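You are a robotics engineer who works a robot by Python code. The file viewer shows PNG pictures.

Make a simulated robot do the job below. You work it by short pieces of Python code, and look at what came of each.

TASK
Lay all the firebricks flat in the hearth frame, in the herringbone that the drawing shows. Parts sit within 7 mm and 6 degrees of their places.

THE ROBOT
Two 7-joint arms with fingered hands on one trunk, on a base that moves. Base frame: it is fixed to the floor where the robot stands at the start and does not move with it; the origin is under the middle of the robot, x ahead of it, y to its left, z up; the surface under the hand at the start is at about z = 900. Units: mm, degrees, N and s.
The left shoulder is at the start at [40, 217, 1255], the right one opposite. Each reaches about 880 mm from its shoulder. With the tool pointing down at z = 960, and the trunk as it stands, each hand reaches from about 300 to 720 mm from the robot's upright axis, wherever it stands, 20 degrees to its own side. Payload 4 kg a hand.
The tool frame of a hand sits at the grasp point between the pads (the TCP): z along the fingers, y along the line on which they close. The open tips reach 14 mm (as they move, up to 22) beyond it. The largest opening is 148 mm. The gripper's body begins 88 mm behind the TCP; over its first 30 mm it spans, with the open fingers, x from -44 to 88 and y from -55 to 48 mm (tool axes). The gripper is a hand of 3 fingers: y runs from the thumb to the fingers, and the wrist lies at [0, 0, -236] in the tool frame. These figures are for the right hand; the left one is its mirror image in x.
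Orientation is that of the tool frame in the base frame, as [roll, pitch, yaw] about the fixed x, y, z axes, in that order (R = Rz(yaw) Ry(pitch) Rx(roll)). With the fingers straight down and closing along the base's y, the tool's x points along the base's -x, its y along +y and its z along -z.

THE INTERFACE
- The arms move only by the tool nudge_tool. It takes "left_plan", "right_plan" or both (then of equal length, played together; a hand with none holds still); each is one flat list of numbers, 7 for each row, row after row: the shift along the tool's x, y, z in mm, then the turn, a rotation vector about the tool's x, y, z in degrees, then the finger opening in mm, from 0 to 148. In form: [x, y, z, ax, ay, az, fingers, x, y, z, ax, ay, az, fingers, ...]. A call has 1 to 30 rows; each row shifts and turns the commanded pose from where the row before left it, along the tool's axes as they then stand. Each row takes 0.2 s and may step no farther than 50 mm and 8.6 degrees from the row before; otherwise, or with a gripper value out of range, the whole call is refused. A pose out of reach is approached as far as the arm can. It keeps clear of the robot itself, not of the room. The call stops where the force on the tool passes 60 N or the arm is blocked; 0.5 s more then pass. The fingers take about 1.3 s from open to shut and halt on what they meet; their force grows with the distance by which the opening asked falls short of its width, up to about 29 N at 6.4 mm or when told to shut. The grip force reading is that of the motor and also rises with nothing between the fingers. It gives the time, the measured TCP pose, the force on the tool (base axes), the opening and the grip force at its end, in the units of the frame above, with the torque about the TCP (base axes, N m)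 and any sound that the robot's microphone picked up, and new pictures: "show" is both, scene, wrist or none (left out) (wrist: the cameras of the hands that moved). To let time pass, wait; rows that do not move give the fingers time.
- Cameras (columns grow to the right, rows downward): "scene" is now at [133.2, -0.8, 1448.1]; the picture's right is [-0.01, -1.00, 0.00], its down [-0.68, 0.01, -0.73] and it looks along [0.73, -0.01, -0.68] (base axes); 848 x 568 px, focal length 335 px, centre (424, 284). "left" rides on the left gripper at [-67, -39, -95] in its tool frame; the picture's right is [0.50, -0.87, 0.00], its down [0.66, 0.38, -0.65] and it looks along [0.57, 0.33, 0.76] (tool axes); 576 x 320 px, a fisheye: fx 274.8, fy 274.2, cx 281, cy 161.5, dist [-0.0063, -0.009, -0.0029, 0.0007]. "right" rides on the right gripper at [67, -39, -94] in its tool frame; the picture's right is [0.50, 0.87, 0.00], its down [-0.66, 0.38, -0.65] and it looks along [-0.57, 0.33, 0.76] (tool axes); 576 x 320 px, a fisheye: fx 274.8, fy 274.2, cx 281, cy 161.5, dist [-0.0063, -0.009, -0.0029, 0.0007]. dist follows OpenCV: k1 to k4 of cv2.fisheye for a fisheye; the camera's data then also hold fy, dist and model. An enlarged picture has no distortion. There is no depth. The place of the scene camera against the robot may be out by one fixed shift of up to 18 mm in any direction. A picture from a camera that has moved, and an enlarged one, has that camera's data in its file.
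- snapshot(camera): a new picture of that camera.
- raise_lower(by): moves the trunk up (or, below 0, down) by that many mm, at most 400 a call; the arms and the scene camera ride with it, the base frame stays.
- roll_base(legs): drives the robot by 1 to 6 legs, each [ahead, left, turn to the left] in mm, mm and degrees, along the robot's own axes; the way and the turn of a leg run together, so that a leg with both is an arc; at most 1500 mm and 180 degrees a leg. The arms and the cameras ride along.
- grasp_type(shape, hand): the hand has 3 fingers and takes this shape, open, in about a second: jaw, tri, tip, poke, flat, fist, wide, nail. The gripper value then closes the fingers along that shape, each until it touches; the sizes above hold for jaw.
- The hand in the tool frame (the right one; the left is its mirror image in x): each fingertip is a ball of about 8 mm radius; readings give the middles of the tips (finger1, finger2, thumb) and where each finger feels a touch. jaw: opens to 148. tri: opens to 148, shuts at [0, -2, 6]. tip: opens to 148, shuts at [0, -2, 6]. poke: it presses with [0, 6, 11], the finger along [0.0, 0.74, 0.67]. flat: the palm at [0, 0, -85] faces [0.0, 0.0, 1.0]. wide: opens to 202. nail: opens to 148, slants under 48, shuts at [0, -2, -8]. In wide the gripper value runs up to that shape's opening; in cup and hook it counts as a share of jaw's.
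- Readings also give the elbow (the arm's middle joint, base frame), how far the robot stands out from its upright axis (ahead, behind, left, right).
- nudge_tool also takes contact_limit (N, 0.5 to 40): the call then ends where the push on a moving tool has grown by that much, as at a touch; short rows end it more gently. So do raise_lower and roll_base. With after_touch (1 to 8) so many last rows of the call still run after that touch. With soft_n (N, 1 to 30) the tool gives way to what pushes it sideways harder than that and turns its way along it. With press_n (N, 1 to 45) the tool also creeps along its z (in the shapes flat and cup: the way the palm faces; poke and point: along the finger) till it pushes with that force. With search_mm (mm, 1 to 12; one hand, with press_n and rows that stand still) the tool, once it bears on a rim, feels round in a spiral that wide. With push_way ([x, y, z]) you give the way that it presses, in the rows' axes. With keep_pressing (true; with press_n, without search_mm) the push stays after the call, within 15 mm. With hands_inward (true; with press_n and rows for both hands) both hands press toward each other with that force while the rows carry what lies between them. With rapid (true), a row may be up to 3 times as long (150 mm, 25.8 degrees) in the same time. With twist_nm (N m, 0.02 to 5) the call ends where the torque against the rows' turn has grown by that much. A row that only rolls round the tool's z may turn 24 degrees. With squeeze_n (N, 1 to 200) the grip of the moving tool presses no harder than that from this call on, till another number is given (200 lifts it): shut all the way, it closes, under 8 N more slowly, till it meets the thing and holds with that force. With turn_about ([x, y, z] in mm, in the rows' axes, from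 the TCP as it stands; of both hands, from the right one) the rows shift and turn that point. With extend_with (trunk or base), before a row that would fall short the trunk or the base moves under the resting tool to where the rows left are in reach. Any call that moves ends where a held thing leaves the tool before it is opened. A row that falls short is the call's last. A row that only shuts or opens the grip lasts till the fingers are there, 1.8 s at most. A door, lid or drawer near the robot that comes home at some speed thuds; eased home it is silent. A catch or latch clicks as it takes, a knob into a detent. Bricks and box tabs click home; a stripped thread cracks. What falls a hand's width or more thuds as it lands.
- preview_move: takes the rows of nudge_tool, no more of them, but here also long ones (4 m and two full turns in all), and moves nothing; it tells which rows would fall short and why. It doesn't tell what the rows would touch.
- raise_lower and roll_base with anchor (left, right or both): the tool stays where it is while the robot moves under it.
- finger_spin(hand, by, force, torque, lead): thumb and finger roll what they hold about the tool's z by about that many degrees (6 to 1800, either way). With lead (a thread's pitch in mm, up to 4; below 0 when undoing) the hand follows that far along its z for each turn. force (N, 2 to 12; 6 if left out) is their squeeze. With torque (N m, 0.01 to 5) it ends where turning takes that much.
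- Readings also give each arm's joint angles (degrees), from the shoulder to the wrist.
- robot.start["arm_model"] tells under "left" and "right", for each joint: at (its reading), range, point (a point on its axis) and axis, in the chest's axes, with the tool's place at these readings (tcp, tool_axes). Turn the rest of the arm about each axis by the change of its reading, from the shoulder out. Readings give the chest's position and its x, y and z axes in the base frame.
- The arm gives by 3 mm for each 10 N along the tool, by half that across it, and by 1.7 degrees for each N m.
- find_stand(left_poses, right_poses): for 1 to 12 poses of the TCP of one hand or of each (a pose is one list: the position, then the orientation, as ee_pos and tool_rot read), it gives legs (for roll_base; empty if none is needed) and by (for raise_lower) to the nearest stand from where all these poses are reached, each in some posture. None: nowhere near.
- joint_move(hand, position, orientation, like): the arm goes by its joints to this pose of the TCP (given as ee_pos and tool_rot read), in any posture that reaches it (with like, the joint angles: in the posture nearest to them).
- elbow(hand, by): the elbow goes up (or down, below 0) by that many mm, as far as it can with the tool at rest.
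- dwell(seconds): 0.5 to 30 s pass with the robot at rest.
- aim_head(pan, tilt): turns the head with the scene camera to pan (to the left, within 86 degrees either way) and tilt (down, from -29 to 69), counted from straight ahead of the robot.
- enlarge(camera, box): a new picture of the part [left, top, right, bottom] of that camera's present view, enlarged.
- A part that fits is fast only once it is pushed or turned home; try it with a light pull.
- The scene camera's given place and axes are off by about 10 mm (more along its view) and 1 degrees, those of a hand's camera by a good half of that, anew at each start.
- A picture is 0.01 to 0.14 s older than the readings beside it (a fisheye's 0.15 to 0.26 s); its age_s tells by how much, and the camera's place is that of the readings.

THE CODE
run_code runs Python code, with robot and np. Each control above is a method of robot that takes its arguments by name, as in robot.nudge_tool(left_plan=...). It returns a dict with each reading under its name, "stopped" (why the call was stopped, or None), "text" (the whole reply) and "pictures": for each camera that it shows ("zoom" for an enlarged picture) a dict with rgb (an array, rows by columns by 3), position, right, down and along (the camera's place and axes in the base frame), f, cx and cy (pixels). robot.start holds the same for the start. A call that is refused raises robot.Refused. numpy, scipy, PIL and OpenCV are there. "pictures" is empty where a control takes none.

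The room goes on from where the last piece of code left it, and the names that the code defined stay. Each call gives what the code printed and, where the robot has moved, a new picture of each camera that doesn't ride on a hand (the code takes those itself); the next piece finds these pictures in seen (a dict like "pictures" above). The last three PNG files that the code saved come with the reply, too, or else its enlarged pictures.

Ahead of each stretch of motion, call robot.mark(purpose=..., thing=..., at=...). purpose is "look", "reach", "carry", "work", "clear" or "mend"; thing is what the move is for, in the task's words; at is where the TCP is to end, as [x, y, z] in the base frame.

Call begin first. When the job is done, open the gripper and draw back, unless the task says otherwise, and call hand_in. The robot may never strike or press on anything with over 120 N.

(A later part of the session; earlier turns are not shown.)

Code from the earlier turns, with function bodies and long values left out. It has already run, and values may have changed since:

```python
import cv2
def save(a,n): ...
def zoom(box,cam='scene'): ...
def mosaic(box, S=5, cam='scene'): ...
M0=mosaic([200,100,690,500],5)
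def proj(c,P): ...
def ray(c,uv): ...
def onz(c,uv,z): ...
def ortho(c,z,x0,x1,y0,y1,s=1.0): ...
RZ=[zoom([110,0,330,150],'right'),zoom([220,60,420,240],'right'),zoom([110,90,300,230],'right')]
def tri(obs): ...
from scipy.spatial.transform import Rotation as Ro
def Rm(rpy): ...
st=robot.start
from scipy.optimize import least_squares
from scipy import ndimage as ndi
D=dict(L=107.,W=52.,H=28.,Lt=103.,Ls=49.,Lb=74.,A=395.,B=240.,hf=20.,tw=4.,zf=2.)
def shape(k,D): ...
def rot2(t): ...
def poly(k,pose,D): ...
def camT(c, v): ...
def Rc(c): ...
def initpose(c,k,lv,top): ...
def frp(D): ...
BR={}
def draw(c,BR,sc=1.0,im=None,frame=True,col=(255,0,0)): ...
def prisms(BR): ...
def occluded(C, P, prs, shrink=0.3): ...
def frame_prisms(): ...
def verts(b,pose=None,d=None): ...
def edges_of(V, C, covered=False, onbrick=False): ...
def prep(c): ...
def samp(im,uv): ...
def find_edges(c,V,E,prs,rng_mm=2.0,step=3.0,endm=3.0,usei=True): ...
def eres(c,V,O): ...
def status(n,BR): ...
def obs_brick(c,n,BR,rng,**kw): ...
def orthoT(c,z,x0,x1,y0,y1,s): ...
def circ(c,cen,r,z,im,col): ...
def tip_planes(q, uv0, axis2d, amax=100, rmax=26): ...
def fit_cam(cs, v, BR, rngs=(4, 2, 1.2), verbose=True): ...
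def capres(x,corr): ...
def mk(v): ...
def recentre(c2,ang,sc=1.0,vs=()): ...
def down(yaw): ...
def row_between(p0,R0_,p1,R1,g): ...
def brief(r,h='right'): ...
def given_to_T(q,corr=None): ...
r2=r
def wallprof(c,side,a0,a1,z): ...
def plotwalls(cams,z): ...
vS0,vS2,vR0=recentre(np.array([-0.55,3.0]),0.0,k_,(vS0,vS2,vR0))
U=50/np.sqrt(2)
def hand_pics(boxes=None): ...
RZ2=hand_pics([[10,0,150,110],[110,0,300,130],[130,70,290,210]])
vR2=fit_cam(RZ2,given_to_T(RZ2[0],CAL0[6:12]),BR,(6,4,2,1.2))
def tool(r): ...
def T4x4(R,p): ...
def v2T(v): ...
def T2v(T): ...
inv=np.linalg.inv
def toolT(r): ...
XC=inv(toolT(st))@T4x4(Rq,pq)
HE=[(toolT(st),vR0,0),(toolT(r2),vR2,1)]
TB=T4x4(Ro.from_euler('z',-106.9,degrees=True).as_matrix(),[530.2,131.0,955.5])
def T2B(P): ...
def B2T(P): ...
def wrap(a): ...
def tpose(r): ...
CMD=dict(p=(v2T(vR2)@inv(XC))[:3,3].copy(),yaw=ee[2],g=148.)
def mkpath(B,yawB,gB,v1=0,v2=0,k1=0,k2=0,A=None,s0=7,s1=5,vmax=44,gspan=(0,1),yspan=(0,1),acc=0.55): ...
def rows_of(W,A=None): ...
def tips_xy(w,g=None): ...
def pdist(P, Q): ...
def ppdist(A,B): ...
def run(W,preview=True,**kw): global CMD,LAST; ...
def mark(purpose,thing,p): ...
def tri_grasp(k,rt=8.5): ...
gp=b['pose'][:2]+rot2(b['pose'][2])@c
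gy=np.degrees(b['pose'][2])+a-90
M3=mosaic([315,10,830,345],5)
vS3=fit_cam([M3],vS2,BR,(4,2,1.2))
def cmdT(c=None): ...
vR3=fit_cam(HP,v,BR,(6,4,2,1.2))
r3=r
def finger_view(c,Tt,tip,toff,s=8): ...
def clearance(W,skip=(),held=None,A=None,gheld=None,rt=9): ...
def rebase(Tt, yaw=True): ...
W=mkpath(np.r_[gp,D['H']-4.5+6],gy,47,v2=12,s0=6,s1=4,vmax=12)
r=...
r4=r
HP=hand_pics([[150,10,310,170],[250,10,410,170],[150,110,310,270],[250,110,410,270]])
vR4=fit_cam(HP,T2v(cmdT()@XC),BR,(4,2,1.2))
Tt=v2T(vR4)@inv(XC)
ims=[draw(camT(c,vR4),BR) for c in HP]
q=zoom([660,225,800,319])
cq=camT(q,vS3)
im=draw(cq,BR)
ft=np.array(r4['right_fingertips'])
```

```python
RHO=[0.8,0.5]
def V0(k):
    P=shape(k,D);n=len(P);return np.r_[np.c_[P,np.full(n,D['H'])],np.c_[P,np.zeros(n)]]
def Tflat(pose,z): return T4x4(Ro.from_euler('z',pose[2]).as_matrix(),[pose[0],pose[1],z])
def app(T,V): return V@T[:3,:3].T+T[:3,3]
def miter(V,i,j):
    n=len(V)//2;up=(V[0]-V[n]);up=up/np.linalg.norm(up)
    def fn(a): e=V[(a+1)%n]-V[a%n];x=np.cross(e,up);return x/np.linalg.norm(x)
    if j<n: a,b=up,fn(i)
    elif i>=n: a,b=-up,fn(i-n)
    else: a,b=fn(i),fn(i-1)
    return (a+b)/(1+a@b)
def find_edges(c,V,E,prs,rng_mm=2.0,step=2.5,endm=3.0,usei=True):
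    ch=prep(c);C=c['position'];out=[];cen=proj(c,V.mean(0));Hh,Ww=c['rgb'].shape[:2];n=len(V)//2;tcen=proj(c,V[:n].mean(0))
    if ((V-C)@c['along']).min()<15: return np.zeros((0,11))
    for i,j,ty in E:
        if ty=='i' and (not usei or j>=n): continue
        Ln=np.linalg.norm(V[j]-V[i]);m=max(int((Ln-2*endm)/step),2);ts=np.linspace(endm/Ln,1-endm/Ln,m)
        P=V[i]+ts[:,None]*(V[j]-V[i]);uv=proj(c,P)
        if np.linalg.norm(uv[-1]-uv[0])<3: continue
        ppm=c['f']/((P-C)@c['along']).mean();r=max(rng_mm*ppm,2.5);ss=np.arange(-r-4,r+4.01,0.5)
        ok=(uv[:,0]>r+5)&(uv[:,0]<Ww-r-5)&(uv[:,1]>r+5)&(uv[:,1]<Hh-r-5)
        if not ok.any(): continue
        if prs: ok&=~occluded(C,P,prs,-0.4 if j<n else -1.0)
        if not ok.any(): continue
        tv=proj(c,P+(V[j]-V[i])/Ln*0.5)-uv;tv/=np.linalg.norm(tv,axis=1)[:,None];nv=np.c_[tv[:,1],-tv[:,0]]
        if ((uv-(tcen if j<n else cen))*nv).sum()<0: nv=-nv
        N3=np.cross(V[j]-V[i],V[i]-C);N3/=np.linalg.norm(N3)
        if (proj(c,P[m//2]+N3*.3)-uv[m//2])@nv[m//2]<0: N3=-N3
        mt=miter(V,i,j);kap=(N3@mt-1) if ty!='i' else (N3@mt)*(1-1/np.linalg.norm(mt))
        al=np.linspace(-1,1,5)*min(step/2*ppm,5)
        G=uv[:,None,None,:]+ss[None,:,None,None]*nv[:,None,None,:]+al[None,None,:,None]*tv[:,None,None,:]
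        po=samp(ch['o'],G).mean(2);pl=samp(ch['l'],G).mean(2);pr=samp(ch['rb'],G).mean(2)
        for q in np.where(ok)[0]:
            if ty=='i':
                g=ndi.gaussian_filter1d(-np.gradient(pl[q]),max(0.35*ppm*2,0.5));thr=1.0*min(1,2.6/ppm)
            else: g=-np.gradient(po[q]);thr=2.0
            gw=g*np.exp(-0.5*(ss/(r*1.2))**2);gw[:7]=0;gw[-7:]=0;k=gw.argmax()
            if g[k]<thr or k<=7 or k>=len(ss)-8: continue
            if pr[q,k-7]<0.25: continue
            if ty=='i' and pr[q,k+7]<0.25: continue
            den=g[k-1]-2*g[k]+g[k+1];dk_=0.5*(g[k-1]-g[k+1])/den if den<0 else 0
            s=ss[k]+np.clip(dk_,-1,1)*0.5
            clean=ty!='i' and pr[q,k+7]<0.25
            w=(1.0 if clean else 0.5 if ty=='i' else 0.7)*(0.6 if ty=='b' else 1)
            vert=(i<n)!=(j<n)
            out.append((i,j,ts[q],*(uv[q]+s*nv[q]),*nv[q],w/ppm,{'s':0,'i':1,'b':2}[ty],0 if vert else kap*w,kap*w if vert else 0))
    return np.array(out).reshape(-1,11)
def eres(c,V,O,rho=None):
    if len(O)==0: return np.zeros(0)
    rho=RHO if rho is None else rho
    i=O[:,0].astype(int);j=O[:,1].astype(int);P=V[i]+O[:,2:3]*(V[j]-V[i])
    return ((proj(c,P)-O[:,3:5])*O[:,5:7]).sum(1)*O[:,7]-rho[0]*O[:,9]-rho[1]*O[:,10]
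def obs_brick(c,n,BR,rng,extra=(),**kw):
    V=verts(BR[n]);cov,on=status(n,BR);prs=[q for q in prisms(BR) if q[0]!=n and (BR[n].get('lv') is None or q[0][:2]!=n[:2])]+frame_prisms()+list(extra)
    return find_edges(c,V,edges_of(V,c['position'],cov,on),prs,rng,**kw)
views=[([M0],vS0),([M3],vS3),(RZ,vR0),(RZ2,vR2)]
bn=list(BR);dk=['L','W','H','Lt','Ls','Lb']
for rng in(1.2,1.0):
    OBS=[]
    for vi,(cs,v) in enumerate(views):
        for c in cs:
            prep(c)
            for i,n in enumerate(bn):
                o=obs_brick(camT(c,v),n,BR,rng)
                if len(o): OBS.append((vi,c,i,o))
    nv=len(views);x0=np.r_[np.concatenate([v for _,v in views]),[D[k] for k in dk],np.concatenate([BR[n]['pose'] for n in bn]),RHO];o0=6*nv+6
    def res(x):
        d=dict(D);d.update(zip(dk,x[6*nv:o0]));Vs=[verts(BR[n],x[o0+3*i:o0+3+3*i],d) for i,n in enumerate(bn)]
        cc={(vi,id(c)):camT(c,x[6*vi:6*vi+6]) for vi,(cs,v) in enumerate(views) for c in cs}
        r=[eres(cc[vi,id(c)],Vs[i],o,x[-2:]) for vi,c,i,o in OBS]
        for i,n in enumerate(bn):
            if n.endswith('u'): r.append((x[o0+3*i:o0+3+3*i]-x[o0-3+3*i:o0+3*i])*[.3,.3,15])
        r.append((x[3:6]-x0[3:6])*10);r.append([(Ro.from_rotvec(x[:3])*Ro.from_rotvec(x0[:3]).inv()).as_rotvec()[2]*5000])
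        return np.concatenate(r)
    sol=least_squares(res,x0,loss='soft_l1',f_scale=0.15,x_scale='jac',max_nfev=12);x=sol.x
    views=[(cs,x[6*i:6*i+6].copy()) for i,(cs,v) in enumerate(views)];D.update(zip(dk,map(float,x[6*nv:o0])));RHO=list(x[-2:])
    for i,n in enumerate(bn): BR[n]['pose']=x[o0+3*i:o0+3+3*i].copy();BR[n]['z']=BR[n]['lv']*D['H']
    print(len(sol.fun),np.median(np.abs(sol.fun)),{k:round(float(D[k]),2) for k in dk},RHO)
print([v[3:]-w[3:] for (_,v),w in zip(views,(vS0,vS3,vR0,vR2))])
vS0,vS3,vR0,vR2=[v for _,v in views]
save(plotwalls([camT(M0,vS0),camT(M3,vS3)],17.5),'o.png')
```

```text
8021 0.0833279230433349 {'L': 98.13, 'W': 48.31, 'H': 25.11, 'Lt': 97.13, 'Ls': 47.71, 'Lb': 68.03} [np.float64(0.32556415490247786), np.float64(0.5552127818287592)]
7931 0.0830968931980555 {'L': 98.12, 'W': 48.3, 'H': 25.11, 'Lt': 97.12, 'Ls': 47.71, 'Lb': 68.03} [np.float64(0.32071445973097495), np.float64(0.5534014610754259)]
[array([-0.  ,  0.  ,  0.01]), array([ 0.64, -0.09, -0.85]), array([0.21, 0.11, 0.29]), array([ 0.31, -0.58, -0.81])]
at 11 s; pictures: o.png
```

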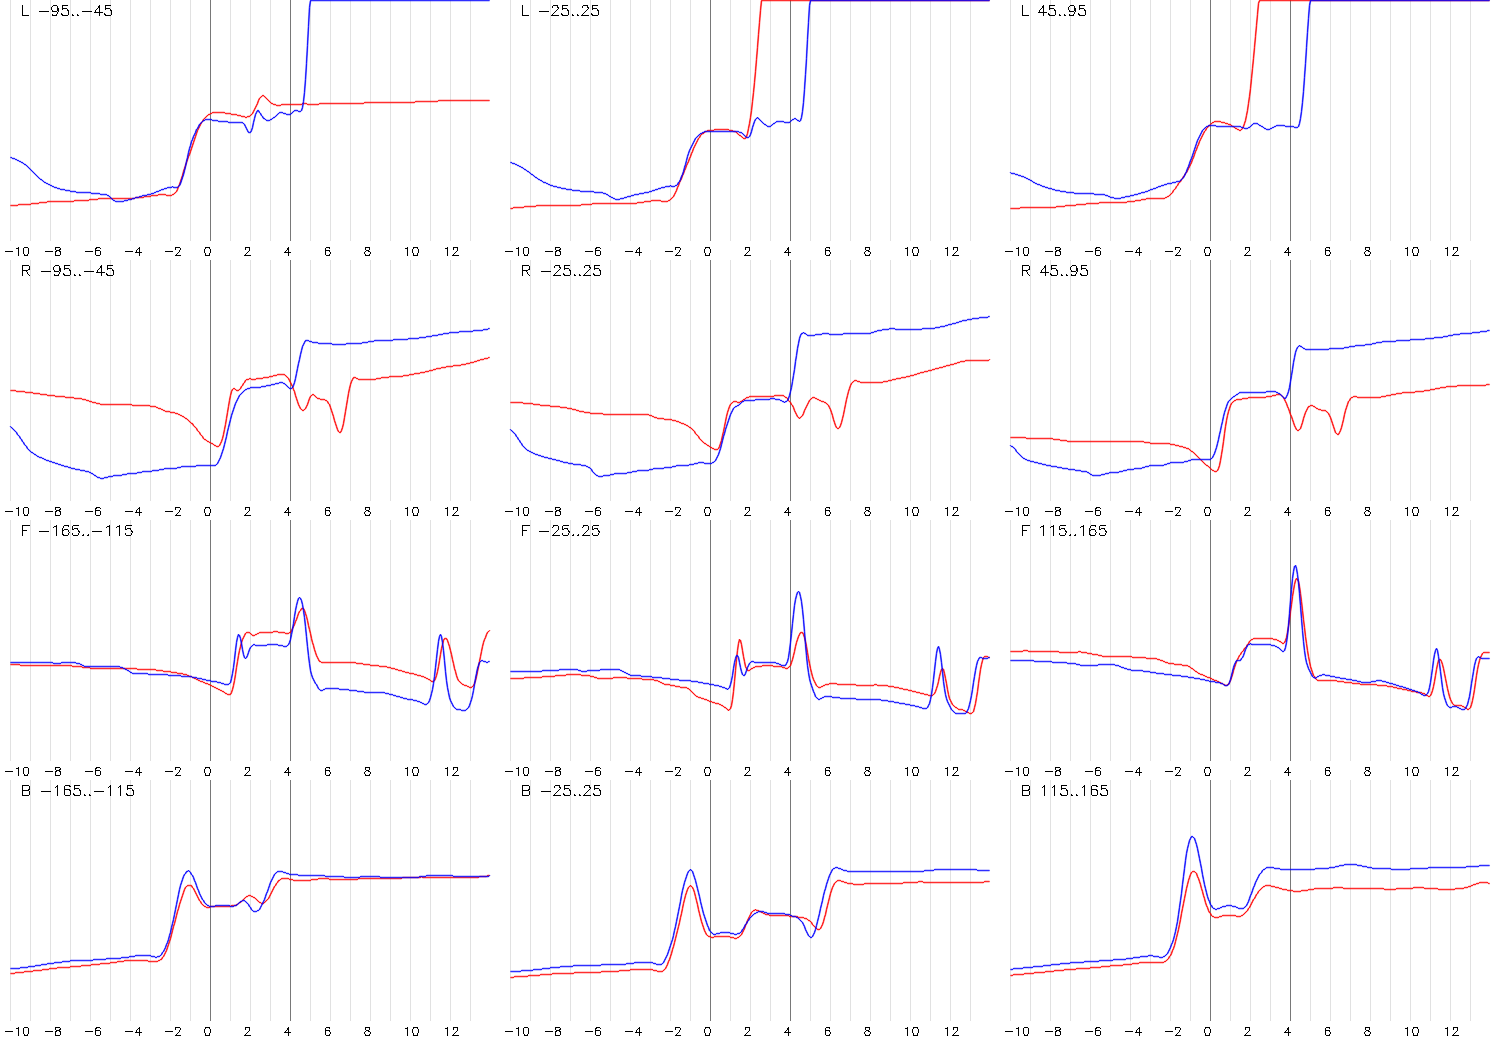

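```python
k_=1.003
for k in('L','W','H','Lt','Ls','Lb'): D[k]*=k_
D['Ls']=47.6
vS0,vS3,vR0,vR2,vR3=recentre(np.array([1.0,-1.3]),np.radians(0.05),k_,(vS0,vS3,vR0,vR2,vR3))
CMD['p']=np.r_[rot2(np.radians(-0.05))@(CMD['p'][:2]-[1.0,-1.3])*k_,CMD['p'][2]]
TB[:3,3]=T2B([0,-1.3,0])
c0=camT(M0,vS0);c3=camT(M3,vS3)
dc=[tri([(c0,np.array(a)/0.6),(c3,(np.array(b)+0.5-[315,10])*5)]) for a,b in(((427,113),(332,36)),((879,163),(525,32)),((825,463),(517,159)),((405,388),(343,163)))]
for d_ in dc: print(d_)
dc=np.array([d_[0] for d_ in dc]);ex=(dc[1]-dc[0]+dc[2]-dc[3]);ex/=np.linalg.norm(ex);ey=dc[0]-dc[3]+dc[1]-dc[2];ey-=ex*(ex@ey);ey/=np.linalg.norm(ey)
PL={'slab':(np.zeros(3),np.eye(3)[0],np.eye(3)[1],(-185,490,-126,250)),'floor':(np.array([0,0,4.]),np.eye(3)[0],np.eye(3)[1],(-165,165,-90,92)),
    'draw':(dc.mean(0),ex,ey,(-160,160,-100,140))}
TS=2.5
def gray(c):
    ch=prep(c)
    if 'g' not in ch: ch['g']=np.log(c['rgb'].astype(np.float32).mean(2)+25)
    return ch['g']
def patch(c,P,e1,e2,hw):
    s=np.arange(-hw,hw+1)/TS;A,B_=np.meshgrid(s,s);Q=P+A[...,None]*e1+B_[...,None]*e2
    uv=proj(c,Q).astype(np.float32)-.5;H_,W_=c['rgb'].shape[:2]
    if uv.min()<3 or uv[...,0].max()>W_-4 or uv[...,1].max()>H_-4: return None
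    g=cv2.remap(gray(c),uv[...,0],uv[...,1],cv2.INTER_LINEAR);g=cv2.GaussianBlur(g,(0,0),0.8)
    return g-cv2.GaussianBlur(g,(0,0),6)
def box_pts(P,e1,e2,h): return np.array([P+a*h*e1+b*h*e2 for a in(-1,0,1) for b in(-1,0,1)])
def match(c,f,sr,prs):
    if occluded(c['position'],box_pts(f['P'],f['e1'],f['e2'],f['hw']/TS)+[0,0,.5],prs,-2).any(): return None
    m=int(sr*TS)+2;g=patch(c,f['P'],f['e1'],f['e2'],f['hw']+m+6)
    if g is None: return None
    s=cv2.matchTemplate(g[6:-6,6:-6],f['t'],cv2.TM_CCOEFF_NORMED);iy,ix=np.unravel_index(s.argmax(),s.shape)
    if s[iy,ix]<f['thr'] or min(ix,iy)<1 or max(ix,iy)>2*m-1: return None
    A=s[iy-1:iy+2,ix-1:ix+2].astype(float);gx=(A[1,2]-A[1,0])/2;gy=(A[2,1]-A[0,1])/2;Hs=np.array([[A[1,2]-2*A[1,1]+A[1,0],(A[2,2]-A[2,0]-A[0,2]+A[0,0])/4],[0,A[2,1]-2*A[1,1]+A[0,1]]]);Hs[1,0]=Hs[0,1]
    d=np.clip(-np.linalg.solve(Hs-1e-9*np.eye(2),[gx,gy]),-1,1)
    return proj(c,f['P']+(ix-m+d[0])/TS*f['e1']+(iy-m+d[1])/TS*f['e2'])
FE=[]
prs=prisms(BR)+frame_prisms()
for nm,(O,e1,e2,(a0,a1,b0,b1)) in PL.items():
    A,B_=np.meshgrid(np.arange(a0,a1,1/TS),np.arange(b0,b1,1/TS));uv=proj(c3,O+A[...,None]*e1+B_[...,None]*e2).astype(np.float32)-.5
    g=cv2.remap(gray(c3),uv[...,0],uv[...,1],cv2.INTER_LINEAR);g=cv2.GaussianBlur(g,(0,0),1.0);g-=cv2.GaussianBlur(g,(0,0),6)
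    cs=cv2.goodFeaturesToTrack(g,600,1e-6 if nm!='draw' else 0.05,30 if nm!='floor' else 45,blockSize=11)[:,0]
    cnt=0
    for u in cs:
        P=O+(a0+u[0]/TS)*e1+(b0+u[1]/TS)*e2;hw=16 if nm!='floor' else 28
        if nm=='slab' and((abs(P[0])<190 and abs(P[1])<120) or P[1]<-116 or P[1]>236 or P[0]>470 or P[0]<-172 or(P[0]>330 and P[1]<0)): continue
        if occluded(c3['position'],box_pts(P,e1,e2,hw/TS+1)+[0,0,.5],prs,-3).any(): continue
        t=patch(c3,P,e1,e2,hw+6)
        if t is None: continue
        FE.append(dict(P=P,e1=e1,e2=e2,hw=hw,t=t[6:-6,6:-6].copy(),pl=nm,thr=0.75 if nm!='floor' else 0.55));cnt+=1
        if cnt>=70: break
    print(nm,cnt)
# true 3D of marks from the first view
for nm in PL:
    dz=[]
    for f in FE:
        if f['pl']!=nm: continue
        u=match(c0,f,4,prs)
        if u is None: continue
        P,e=tri([(c3,proj(c3,f['P'])),(c0,u)]);dz.append(np.r_[P-f['P'],e[0],f['P']])
    dz=np.array(dz);n_=np.cross(PL[nm][1],PL[nm][2]);print(nm,len(dz),'off plane',np.percentile(dz[:,:3]@n_,[10,50,90]),'miss',np.median(dz[:,3]))
    if nm=='draw':
        Pp=dz[:,:3]+dz[:,4:];ok=dz[:,3]<0.5;cc=Pp[ok].mean(0);nn=np.linalg.svd(Pp[ok]-cc)[2][2];print(cc,nn,np.std((Pp[ok]-cc)@nn))
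        for f in FE:
            if f['pl']=='draw': d_=f['P']-c3['position'];f['P']=c3['position']+d_*((cc-c3['position'])@nn)/(d_@nn)
```

```text
(array([-195.14,  389.95,  189.71]), [np.float64(0.09995869299329035), np.float64(0.09995869299336407)])
(array([164.79, 410.03, 183.42]), [np.float64(0.8515447112084318), np.float64(0.8515447112085488)])
(array([168.26, 281.87,  -1.49]), [np.float64(1.2492497692316724), np.float64(1.2492497692318334)])
(array([-209. ,  301.8,  -17.5]), [np.float64(0.3789837693993545), np.float64(0.3789837693993217)])
slab 56
floor 70
draw 29
slab 44 off plane [-0.68 -0.43 -0.21] miss 0.016159134574130846
floor 70 off plane [-0.43 -0.14  0.18] miss 0.03606479630593962
draw 29 off plane [-5.19 -2.44  0.74] miss 0.011708625201620245
[-26.13 359.52 107.85] [-0.01  0.86 -0.5 ] 0.05416650354295447
at 11 s; pictures: none, as the robot has not moved
```

```python
SV=vS3.copy()
def feat_obs(c,v,sr,extra=(),pls=None):
    cc=camT(c,v);prs=prisms(BR)+frame_prisms()+list(extra);P=[];u=[];w=[]
    for f in FE:
        if pls and f['pl'] not in pls: continue
        dep=(f['P']-cc['position'])@cc['along']
        if dep<30: continue
        q=proj(cc,f['P'])
        if not(0<q[0]<c['rgb'].shape[1] and 0<q[1]<c['rgb'].shape[0]): continue
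        m=match(cc,f,sr,prs)
        if m is not None: P.append(f['P']);u.append(m);w.append(dep/c['f']*(1 if f['pl']!='floor' else .5))
    return np.array(P).reshape(-1,3),np.array(u).reshape(-1,2),np.array(w)
def fres(c,F): return ((proj(c,F[0])-F[1])*F[2][:,None]).ravel() if len(F[0]) else np.zeros(0)
SBOX=[315,30,760,345]
def scene_fix(box=None,srs=(6,1.5),M=None,verbose=True):
    global SV,SM
    M=M or mosaic(box or SBOX,5);prep(M);gray(M);v=SV.copy()
    for sr in srs:
        F=feat_obs(M,v,sr);s=least_squares(lambda x:fres(camT(M,x),F),v,loss='cauchy',f_scale=0.3 if sr>2 else 0.1,x_scale='jac');v=s.x
    if verbose: print('scene: marks',len(F[0]),'res',np.median(np.abs(s.fun)).round(3),'cam',v[3:])
    SV=v;SM=M;return camT(M,v)
def held_prism(k,T):
    V=app(T,V0(k));n=len(V)//2;return ('held',(V[:n,:2]+V[n:,:2])/2,V[n:,2].min(),V[:n,2].max())
def dT(T,x,c):
    R_=Ro.from_rotvec(x[:3]).as_matrix();return T4x4(R_@T[:3,:3],R_@(T[:3,3]-c)+c+x[3:6])
HBOX=[[90,0,260,170],[200,0,370,170],[310,0,480,170],[130,110,300,280],[250,110,420,280]]
def joint_fit(HP,Tc,sc=None,k=None,Tb=None,rngs=(4,2,1.0),free=(),show=True):
    # Tc hand camera in table; Tb held brick in table
    for c in HP: prep(c);gray(c)
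    Tc0=Tc.copy();free=list(free)
    for it,rng in enumerate(rngs):
        ex_=[held_prism(k,Tb)] if k else [];OB=[];OH=[];FO=[];v=T2v(Tc);prs=prisms(BR)+frame_prisms()
        for c in HP:
            cc=camT(c,v)
            for n in BR:
                if np.linalg.norm(verts(BR[n]).mean(0)-v[3:])>330: continue
                o=obs_brick(cc,n,BR,min(rng,2.5) if BR[n].get('laid') else rng,ex_)
                if len(o): OB.append((c,n,o))
            if k:
                V=app(Tb,V0(k));o=find_edges(cc,V,edges_of(V,cc['position']),prs,rng)
                if len(o): OH.append((c,o))
            F=feat_obs(c,v,rng+.5,ex_,('slab','floor'))
            if len(F[0]): FO.append((c,F))
        oS=np.zeros((0,11));OF=[]
        if k and sc is not None: V=app(Tb,V0(k));oS=find_edges(sc,V,edges_of(V,sc['position']),prs,rng,step=1.5)
        if sc is not None: OF=[(n,obs_brick(sc,n,BR,min(rng,2),ex_,step=1.5)) for n in free]
        cb=app(Tb,V0(k)).mean(0) if k else None;VS={n:verts(BR[n]) for n in BR};ctc=(Tc@inv(XC))[:3,3]
        def res(x):
            T1=dT(Tc,x[:6],ctc);v=T2v(T1);cs={id(c):camT(c,v) for c in HP};Vf=dict(VS)
            for i,n in enumerate(free): Vf[n]=verts(BR[n],BR[n]['pose']+x[12+3*i:15+3*i])
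            r=[eres(cs[id(c)],Vf[n],o)*0.7 for c,n,o in OB]+[fres(cs[id(c)],F) for c,F in FO]+[eres(sc,Vf[n],o) for n,o in OF]
            if k:
                V=app(dT(Tb,x[6:12],cb),V0(k));r+=[eres(cs[id(c)],V,o) for c,o in OH]
                if len(oS): r.append(eres(sc,V,oS))
            r+=[Ro.from_matrix(T1[:3,:3]@Tc0[:3,:3].T).as_rotvec()*10,((T1@inv(XC))[:3,3]-(Tc0@inv(XC))[:3,3])*.05,x[6:9]*3,x[9:12]*.03,x[12:]*np.tile([.1,.1,4],len(free))]
            return np.concatenate(r)
        s=least_squares(res,np.zeros(12+3*len(free)),loss='cauchy',f_scale=max(0.15,rng*0.15),x_scale=np.r_[[.01]*3,[1]*3,[.01]*3,[1]*3,[1,1,.02]*len(free)],max_nfev=25);x=s.x
        Tc=dT(Tc,x[:6],ctc)
        if k: Tb=dT(Tb,x[6:12],cb)
        for i,n in enumerate(free): BR[n]['pose']=BR[n]['pose']+x[12+3*i:15+3*i]
    v=T2v(Tc)
    rs=[np.abs(eres(camT(c,v),verts(BR[n]),o)) for c,n,o in OB];msg=f'static {sum(map(len,rs))} res {np.median(np.concatenate(rs)) if rs else 0:.2f}; marks {sum(len(F[0]) for c,F in FO)}'
    if FO: msg+=f' res {np.median(np.abs(np.concatenate([fres(camT(c,v),F) for c,F in FO]))):.2f}'
    if k:
        V=app(Tb,V0(k));rh=np.concatenate([np.abs(eres(camT(c,v),V,o)) for c,o in OH]);msg+=f'; held: hand {len(rh)} res {np.median(rh):.2f}'
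        if len(oS): msg+=f' scene {len(oS)} res {np.median(np.abs(eres(sc,V,oS))):.2f}'
    Tt=Tc@inv(XC);e=Ro.from_matrix(Tt[:3,:3]).as_euler('xyz',degrees=True)
    print(msg);print('tool-cmd',Tt[:3,3]-CMD['p'],'tilt',np.degrees(Tt[:2,2]),'dyaw',round(wrap(e[2]-CMD['yaw']),2))
    if show:
        ims=[]
        for c in HP:
            cc=camT(c,v);im=draw2(cc,k,Tb);ims.append(cv2.resize(im,(432,432),interpolation=cv2.INTER_AREA))
        if sc is not None:
            u=proj(sc,Tt[:3,3]-[0,0,15]).astype(int);x0=int(np.clip(u[0]-216,0,sc['rgb'].shape[1]-432));y0=int(np.clip(u[1]-216,0,sc['rgb'].shape[0]-432));ims.append(draw2(sc,k,Tb)[y0:y0+432,x0:x0+432])
        while len(ims)%3: ims.append(np.zeros_like(ims[0]))
        save(np.vstack([np.hstack(ims[i:i+3]) for i in range(0,len(ims),3)]),'h.png')
    return Tc,Tb
def draw2(c,k=None,Tb=None):
    im=c['rgb'].copy()
    def ln(a,b,cl):
        P=np.linspace(a,b,12);P=P[(P-c['position'])@c['along']>15]
        if len(P)>1: cv2.polylines(im,[np.round(np.clip(proj(c,P)-.5,-9000,9000)*16).astype(np.int32)],False,cl,1,cv2.LINE_AA,4)
    Vs=[(verts(b),(255,0,0)) for b in BR.values()]+([(app(Tb,V0(k)),(0,60,255))] if k else [])
    for V,cl in Vs:
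        n=len(V)//2
        for j in range(n): ln(V[j],V[(j+1)%n],cl)
    P=np.array([[-1,-1],[1,-1],[1,1],[-1,1]])*[5*U,3*U]
    for j in range(4): ln(np.r_[P[j],17.5],np.r_[P[(j+1)%4],17.5],(0,255,0))
    return im
def flat_of(Tb,k):
    # planar pose of the brick's middle height, bottom z, tilt
    c=V0(k).mean(0);th=np.arctan2(Tb[1,0]-Tb[0,1],Tb[0,0]+Tb[1,1]);C=app(Tb,c)
    return np.r_[C[:2]-rot2(th)@c[:2],th],C[2]-D['H']/2,np.degrees(Tb[:2,2])
hb=BR.pop('G');Tb=Tflat(hb['pose']+[0,-2,0],0)
sc=scene_fix([315,30,800,345]);HP=hand_pics(HBOX)
Tc,Tb=joint_fit(HP,cmdT()@XC,sc,'G',Tb);print(flat_of(Tb,'G'),hb['pose'])
print(inv(Tc@inv(XC))@Tb)
```

```text
scene: marks 152 res 0.008 cam [ -50.3  -327.77  454.01]
static 158 res 0.07; marks 1 res 0.42; held: hand 213 res 0.08 scene 148 res 0.12
tool-cmd [-0.26 -0.96  2.06] tilt [0.01 0.07] dyaw -0.3
(array([ 395.73, -106.77,    0.81]), np.float64(0.023567963387270296), array([-0.36, -0.76])) [ 395.6  -104.91    0.8 ]
[[ 0.7  -0.71 -0.01  0.79]
 [-0.71 -0.7   0.01 29.26]
 [-0.01 -0.   -1.   29.08]
 [ 0.    0.    0.    1.  ]]
at 11 s; pictures: h.png
```

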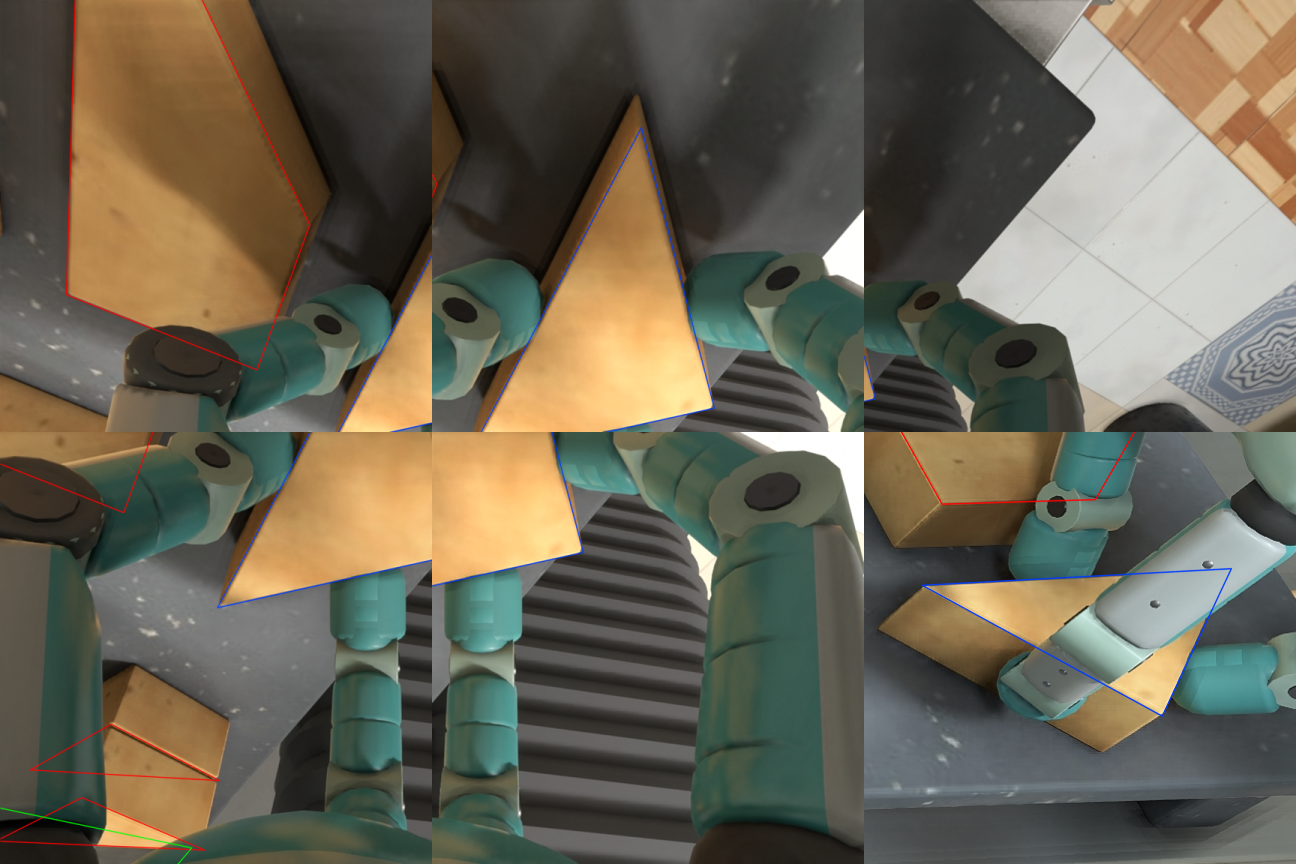

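```python
Tt=Tc@inv(XC);BT=inv(Tt)@Tb;HE=[(toolT(st),vR0,0),(toolT(r2),vR2,1),(toolT(r4),T2v(Tc),1)]
CMD['p']=Tt[:3,3].copy();CMD['yaw']-=0.3
W=mkpath(CMD['p']+[0,0,22],CMD['yaw'],0,s0=6,s1=10)
mark('carry','big triangular firebrick',[-155,85,70])
r=run(W);print(r['right_fingertips'],r.get('right_touch'))
def tips(r): print('tips r',np.linalg.norm(np.array(r['right_fingertips'])[:,:2],axis=1),r['right_fingertips'],'touch',r.get('right_touch'))
HP=hand_pics(HBOX)
Tc,Tb=joint_fit(HP,cmdT()@XC,None,'G',cmdT()@BT);print(flat_of(Tb,'G'))
BT1=inv(Tc@inv(XC))@Tb;print(app(BT1,V0('G').mean(0))-app(BT,V0('G').mean(0)))
```

```text
t12.1 n2 stop=None cmd [394.62 -77.39  50.72] 0.8 read-cmd [ 1.46  1.7  -2.12] [-0.2  0.2] 0.23 F [-0.3, -0.8, -1.1] w 36.9 9.7 j [107.6, 112.5, -103.5, 125.4, -133.6, 118.2, -10.2] chest z 1254.5
[[23.6, 13.7, 5.9], [-22.0, 14.3, 5.7], [0.4, -24.2, 6.2]] [[19.4, 10.5, 6.0], [-18.6, 10.3, 4.7], [0.0, -19.8, 5.5]]
static 240 res 0.08; marks 2 res 0.45; held: hand 213 res 0.05
tool-cmd [-0.17 -0.88 -1.7 ] tilt [0.06 0.21] dyaw -0.01
(array([ 395.26, -107.73,    0.81]), np.float64(20.263969323488674), array([-1.58, -0.89]))
[-0.25  0.11  0.07]
at 12 s; pictures: scene, h.png
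```

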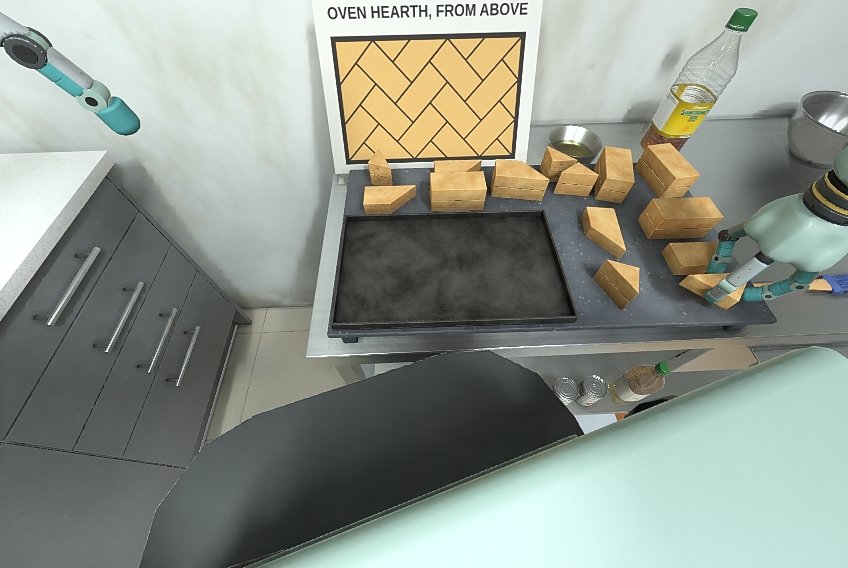

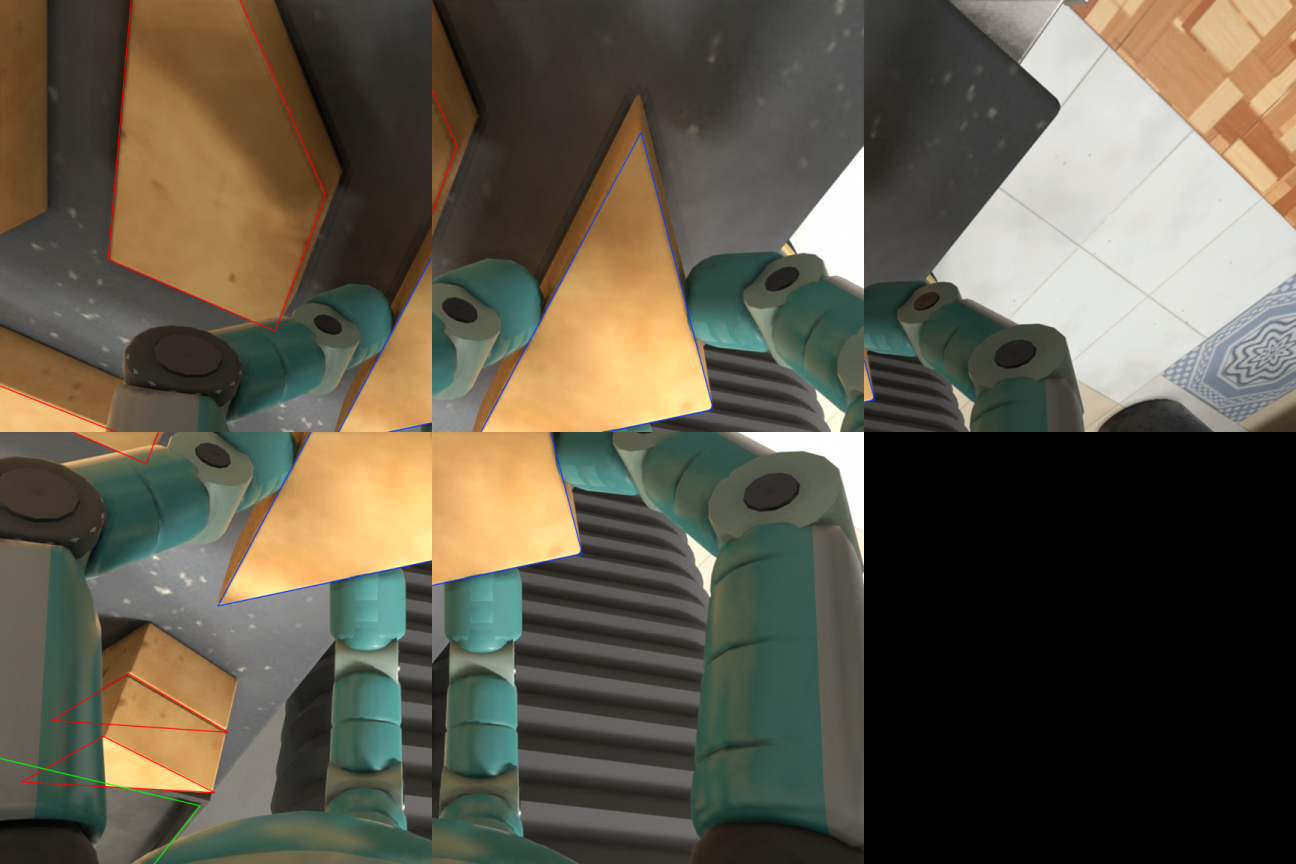

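```python
BT=BT1
CELLS={1:('G',[(0,0),(0,2),(2,0)]),2:('F',[(2,0),(1,1),(3,3),(4,2)]),3:('S',[(3,1),(4,0),(2,0)]),4:('A',[(4,2),(6,0),(4,0),(3,1)]),
5:('F',[(6,0),(5,1),(7,3),(8,2)]),6:('S',[(7,1),(8,0),(6,0)]),7:('A',[(8,2),(10,0),(8,0),(7,1)]),8:('S',[(9,1),(10,2),(10,0)]),
9:('B',[(2,2),(1,1),(0,2),(0,4)]),10:('F',[(2,2),(1,3),(3,5),(4,4)]),11:('F',[(5,1),(3,3),(4,4),(6,2)]),12:('F',[(6,2),(5,3),(7,5),(8,4)]),
13:('F',[(9,1),(7,3),(8,4),(10,2)]),14:('S',[(9,3),(10,4),(10,2)]),15:('B',[(2,4),(1,3),(0,4),(0,6)]),16:('B',[(2,4),(4,6),(2,6),(1,5)]),
17:('S',[(1,5),(0,6),(2,6)]),18:('F',[(5,3),(3,5),(4,6),(6,4)]),19:('S',[(5,5),(4,6),(6,6)]),20:('B',[(6,4),(8,6),(6,6),(5,5)]),
21:('F',[(9,3),(7,5),(8,6),(10,4)]),22:('S',[(9,5),(8,6),(10,6)]),23:('S',[(9,5),(10,6),(10,4)])}
def area(P): return 0.5*np.sum(P[:,0]*np.roll(P[:,1],-1)-P[:,1]*np.roll(P[:,0],-1))
def inset(P,d):
    e=np.roll(P,-1,0)-P;n=np.c_[-e[:,1],e[:,0]]/np.linalg.norm(e,axis=1)[:,None];m=np.roll(n,1,0)
    return P+d*(n+m)/(1+(n*m).sum(1))[:,None]
NOM={};CP={}
for i,(k,c) in CELLS.items():
    P=np.array([[(a-5)*U,(3-b)*U] for a,b in c])
    if area(P)<0: P=P[::-1]
    CP[i]=P;P=inset(P,0.75);S=shape(k,D);best=None
    for s in range(len(P)):
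        Q=np.roll(P,s,0);a=Q-Q.mean(0);b=S-S.mean(0);t=np.arctan2((b[:,0]*a[:,1]-b[:,1]*a[:,0]).sum(),(a*b).sum());po=np.r_[Q.mean(0)-rot2(t)@S.mean(0),t];e=np.abs(poly(k,po,D)-Q).max()
        if best is None or e<best[0]-1e-6: best=(e,po)
    NOM[i]=best[1];print(i,k,round(best[0],2),best[1][:2],round(np.degrees(best[1][2])),end=' | ')
def cen(k):
    P=shape(k,D);Q=np.roll(P,-1,0);c=P[:,0]*Q[:,1]-P[:,1]*Q[:,0];return ((P+Q)*c[:,None]).sum(0)/(3*c.sum())
def held_of(k,BT,c=None):
    c=c or CMD;po,zb,_=flat_of(cmdT(c)@BT,k);y=np.radians(c['yaw'])
    return dict(k=k,rel=np.r_[rot2(-y)@(po[:2]-c['p'][:2]),po[2]-y],dz=zb-c['p'][2])
def tool_for(h,pose,zb,near):
    yaw=near+wrap(np.degrees(pose[2]-h['rel'][2])-near)
    return np.r_[pose[:2]-rot2(np.radians(yaw))@h['rel'][:2],zb-h['dz']],yaw
H_=held_of('G',BT);P,y=tool_for(H_,NOM[1]+[2.5,-2.5,0],25,-135)
W=mkpath(P,y,0,v1=10,v2=12,k1=90,k2=80,s0=10,yspan=(0.05,0.95))
print();print(P,y,len(W),clearance(W,held=H_,gheld=36))
```

```text
1 G 0.05 [-176.05  105.34] -90 | 2 F 0.05 [-88.39  53.03] 135 | 3 S 0.11 [-70.71  71.7 ] 45 | 4 A 0.04 [-35.38  36.43] 45 | 5 F 0.05 [53.03 53.03] 135 | 6 S 0.11 [70.71 71.7 ] 45 | 7 A 0.04 [106.05  36.43] 45 | 8 S 0.11 [142.41  70.71] -45 | 9 B 0.04 [-107.14   35.38] 45 | 10 F 0.05 [-88.39 -17.68] 135 | 11 F 0.05 [-17.68  17.68] -135 | 12 F 0.05 [ 53.03 -17.68] 135 | 13 F 0.05 [123.74  17.68] -135 | 14 S 0.11 [142.41  -0.  ] -45 | 15 B 0.04 [-107.14  -35.33] 45 | 16 B 0.04 [-106.09  -36.43] 135 | 17 S 0.11 [-141.42  -71.7 ] -135 | 18 F 0.05 [-17.68 -53.03] -135 | 19 S 0.11 [ -0.  -71.7] -135 | 20 B 0.04 [ 35.33 -36.43] 135 | 21 F 0.05 [123.74 -53.03] -135 | 22 S 0.11 [141.42 -71.7 ] -135 | 23 S 0.11 [142.41 -70.71] -45 | 
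[-152.55   82.08   53.77] -135.44820279095293 23 [(23.2, 'tip-T4'), (31.5, 'brick-T4'), (39.7, 'brick-T4'), (31.1, 'brick-S4u'), (31.1, 'brick-S4u'), (36.4, 'brick-S4u'), (40.7, 'brick-S4u'), (43.7, 'brick-S4u'), (45.7, 'brick-S4u'), (51.9, 'brick-S4u'), (70.3, 'brick-S4u'), (85.1, 'brick-fr'), (79.5, 'brick-F1u'), (73.7, 'brick-F1u'), (68.6, 'brick-F1u'), (63.4, 'brick-F1u'), (57.5, 'brick-F1u'), (51.7, 'brick-F1u'), (52.1, 'brick-F1u'), (43.8, 'brick-fr'), (29.8, 'brick-fr'), (16.0, 'brick-fr'), (8.2, 'brick-fr')]
at 12 s; pictures: none, as the robot has not moved
```

```python
W=mkpath(P,y,0,v1=10,v2=12,k1=65,k2=55,s0=10,yspan=(0.05,0.95));print(min(clearance(W,held=H_,gheld=36)[:-3]))
mark('carry','big triangular firebrick',P)
r=run(W);tips(r)
sc=scene_fix();HP=hand_pics(HBOX)
Tc,Tb=joint_fit(HP,cmdT()@XC,sc,'G',cmdT()@BT,rngs=(6,4,2,1));po,zb,tl=flat_of(Tb,'G');print(po[:2]-NOM[1][:2],np.degrees(po[2]),zb,tl)
BT1=inv(Tc@inv(XC))@Tb;print(app(BT1,V0('G').mean(0))-app(BT,V0('G').mean(0)))
```

```text
(17.9, 'brick-S4u')
t18.0 n23 stop=None cmd [-152.55   82.08   53.77] -135.4 read-cmd [ 2.03 -1.62 -1.77] [ 0.2 -0.2] 0.25 F [0.1, 0.0, -1.7] w 37.6 10.1 j [77.8, 16.8, -72.1, 88.3, -149.6, 130.3, 173.2] chest z 1252.2
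tips r [27.07 26.24 24.1 ] [[22.8, 14.6, 6.1], [-22.0, 14.3, 5.7], [0.1, -24.1, 5.0]] touch [[18.8, 11.6, 6.0], [-18.3, 11.2, 4.7], [0.3, -18.7, 4.5]]
scene: marks 113 res 0.009 cam [ -53.94 -325.65  452.55]
static 193 res 0.07; marks 7 res 0.15; held: hand 196 res 0.03 scene 164 res 0.15
tool-cmd [ 0.96 -2.82 -0.83] tilt [ 0.18 -0.44] dyaw 0.43
[ 3.46 -5.4 ] -90.01518067840468 24.446568935462487 [0.21 0.05]
[ 0.04  0.06 -0.25]
at 18 s; pictures: scene, h.png
```

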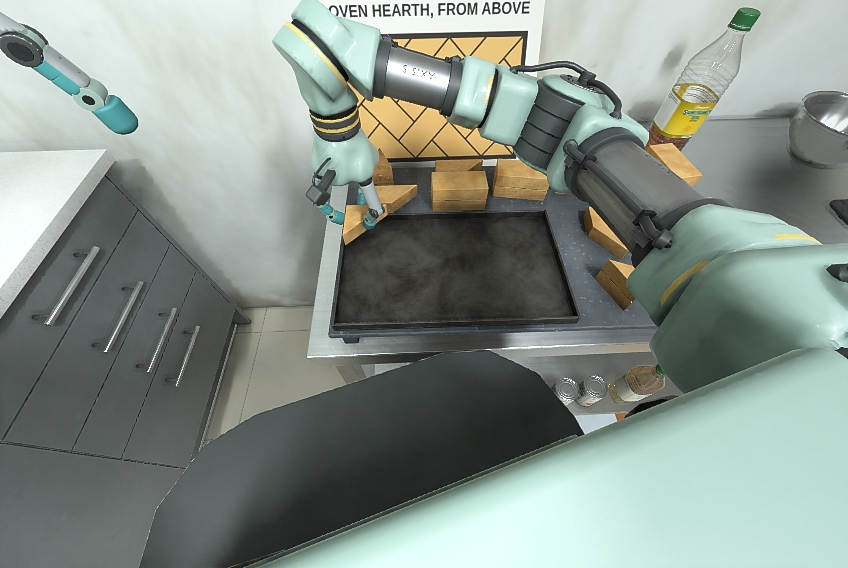

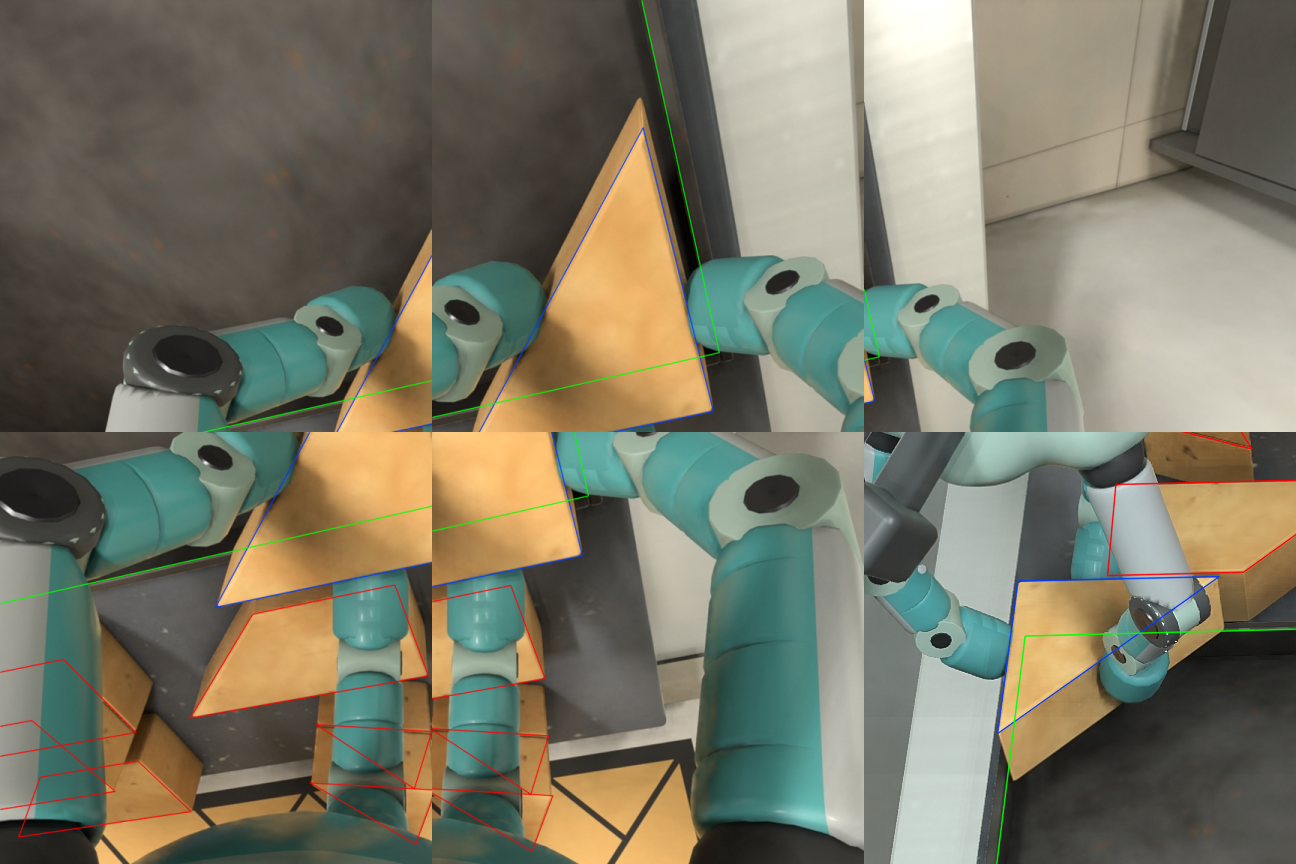

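```python
BT=BT1;Tt=Tc@inv(XC);HE.append((toolT(r),T2v(Tc),1));CMD['p']=Tt[:3,3].copy()
def polyline(pts,yaw,g,step=5,A=None):
    A=A or CMD;P=np.array([A['p']]+list(pts));s=np.r_[0,np.cumsum(np.linalg.norm(np.diff(P,axis=0),axis=1))];W=[]
    for a in range(len(P)-1):
        n=max(int(np.ceil((s[a+1]-s[a])/step)),1)
        for f in np.arange(1,n+1)/n:
            u=min(1,(s[a]+f*(s[a+1]-s[a]))/max(s[1],1e-6))
            W.append(dict(p=P[a]+f*(P[a+1]-P[a]),yaw=A['yaw']+(yaw-A['yaw'])*u,g=g))
    return W
dxy=NOM[1][:2]-po[:2];b0=CMD['p']+np.r_[dxy,-zb]
W=polyline([b0+[1.3,-1.8,15],b0+[-0.3,0.3,4.0]],CMD['yaw'],0)
mark('carry','big triangular firebrick',W[-1]['p'])
r=run(W,contact_limit=6);tips(r)
sc=scene_fix();HP=hand_pics(HBOX)
Tc,Tb=joint_fit(HP,cmdT()@XC,sc,'G',cmdT()@BT,rngs=(3,2,1));po,zb,tl=flat_of(Tb,'G');print(po[:2]-NOM[1][:2],np.degrees(po[2]),zb,tl)
BT1=inv(Tc@inv(XC))@Tb;print(app(BT1,V0('G').mean(0))-app(BT,V0('G').mean(0)))
```

```text
t19.7 n6 stop=None cmd [-155.35   84.97   32.5 ] -135.4 read-cmd [0.78 1.26 0.9 ] [ 0.2 -0.1] 0.35 F [-0.5, 0.1, 2.7] w 37.1 10.0 j [76.0, 15.9, -72.5, 85.9, -150.5, 128.0, 172.8] chest z 1253.1
tips r [27.54 25.83 24.9 ] [[23.1, 15.0, 4.9], [-21.9, 13.7, 6.2], [0.1, -24.9, 4.1]] touch [[19.1, 10.2, 5.7], [-18.6, 10.4, 7.4], [-0.3, -19.0, 5.3]]
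scene: marks 109 res 0.009 cam [ -53.68 -325.98  452.6 ]
static 212 res 0.10; marks 4 res 0.13; held: hand 164 res 0.03 scene 153 res 0.06
tool-cmd [-0.49 -0.4   2.39] tilt [ 0.27 -0.67] dyaw 0.22
[-0.48 -0.16] -90.17850316511563 6.190728832709345 [0.25 0.88]
[-0.13 -0.2   0.22]
at 20 s; pictures: scene, h.png
```

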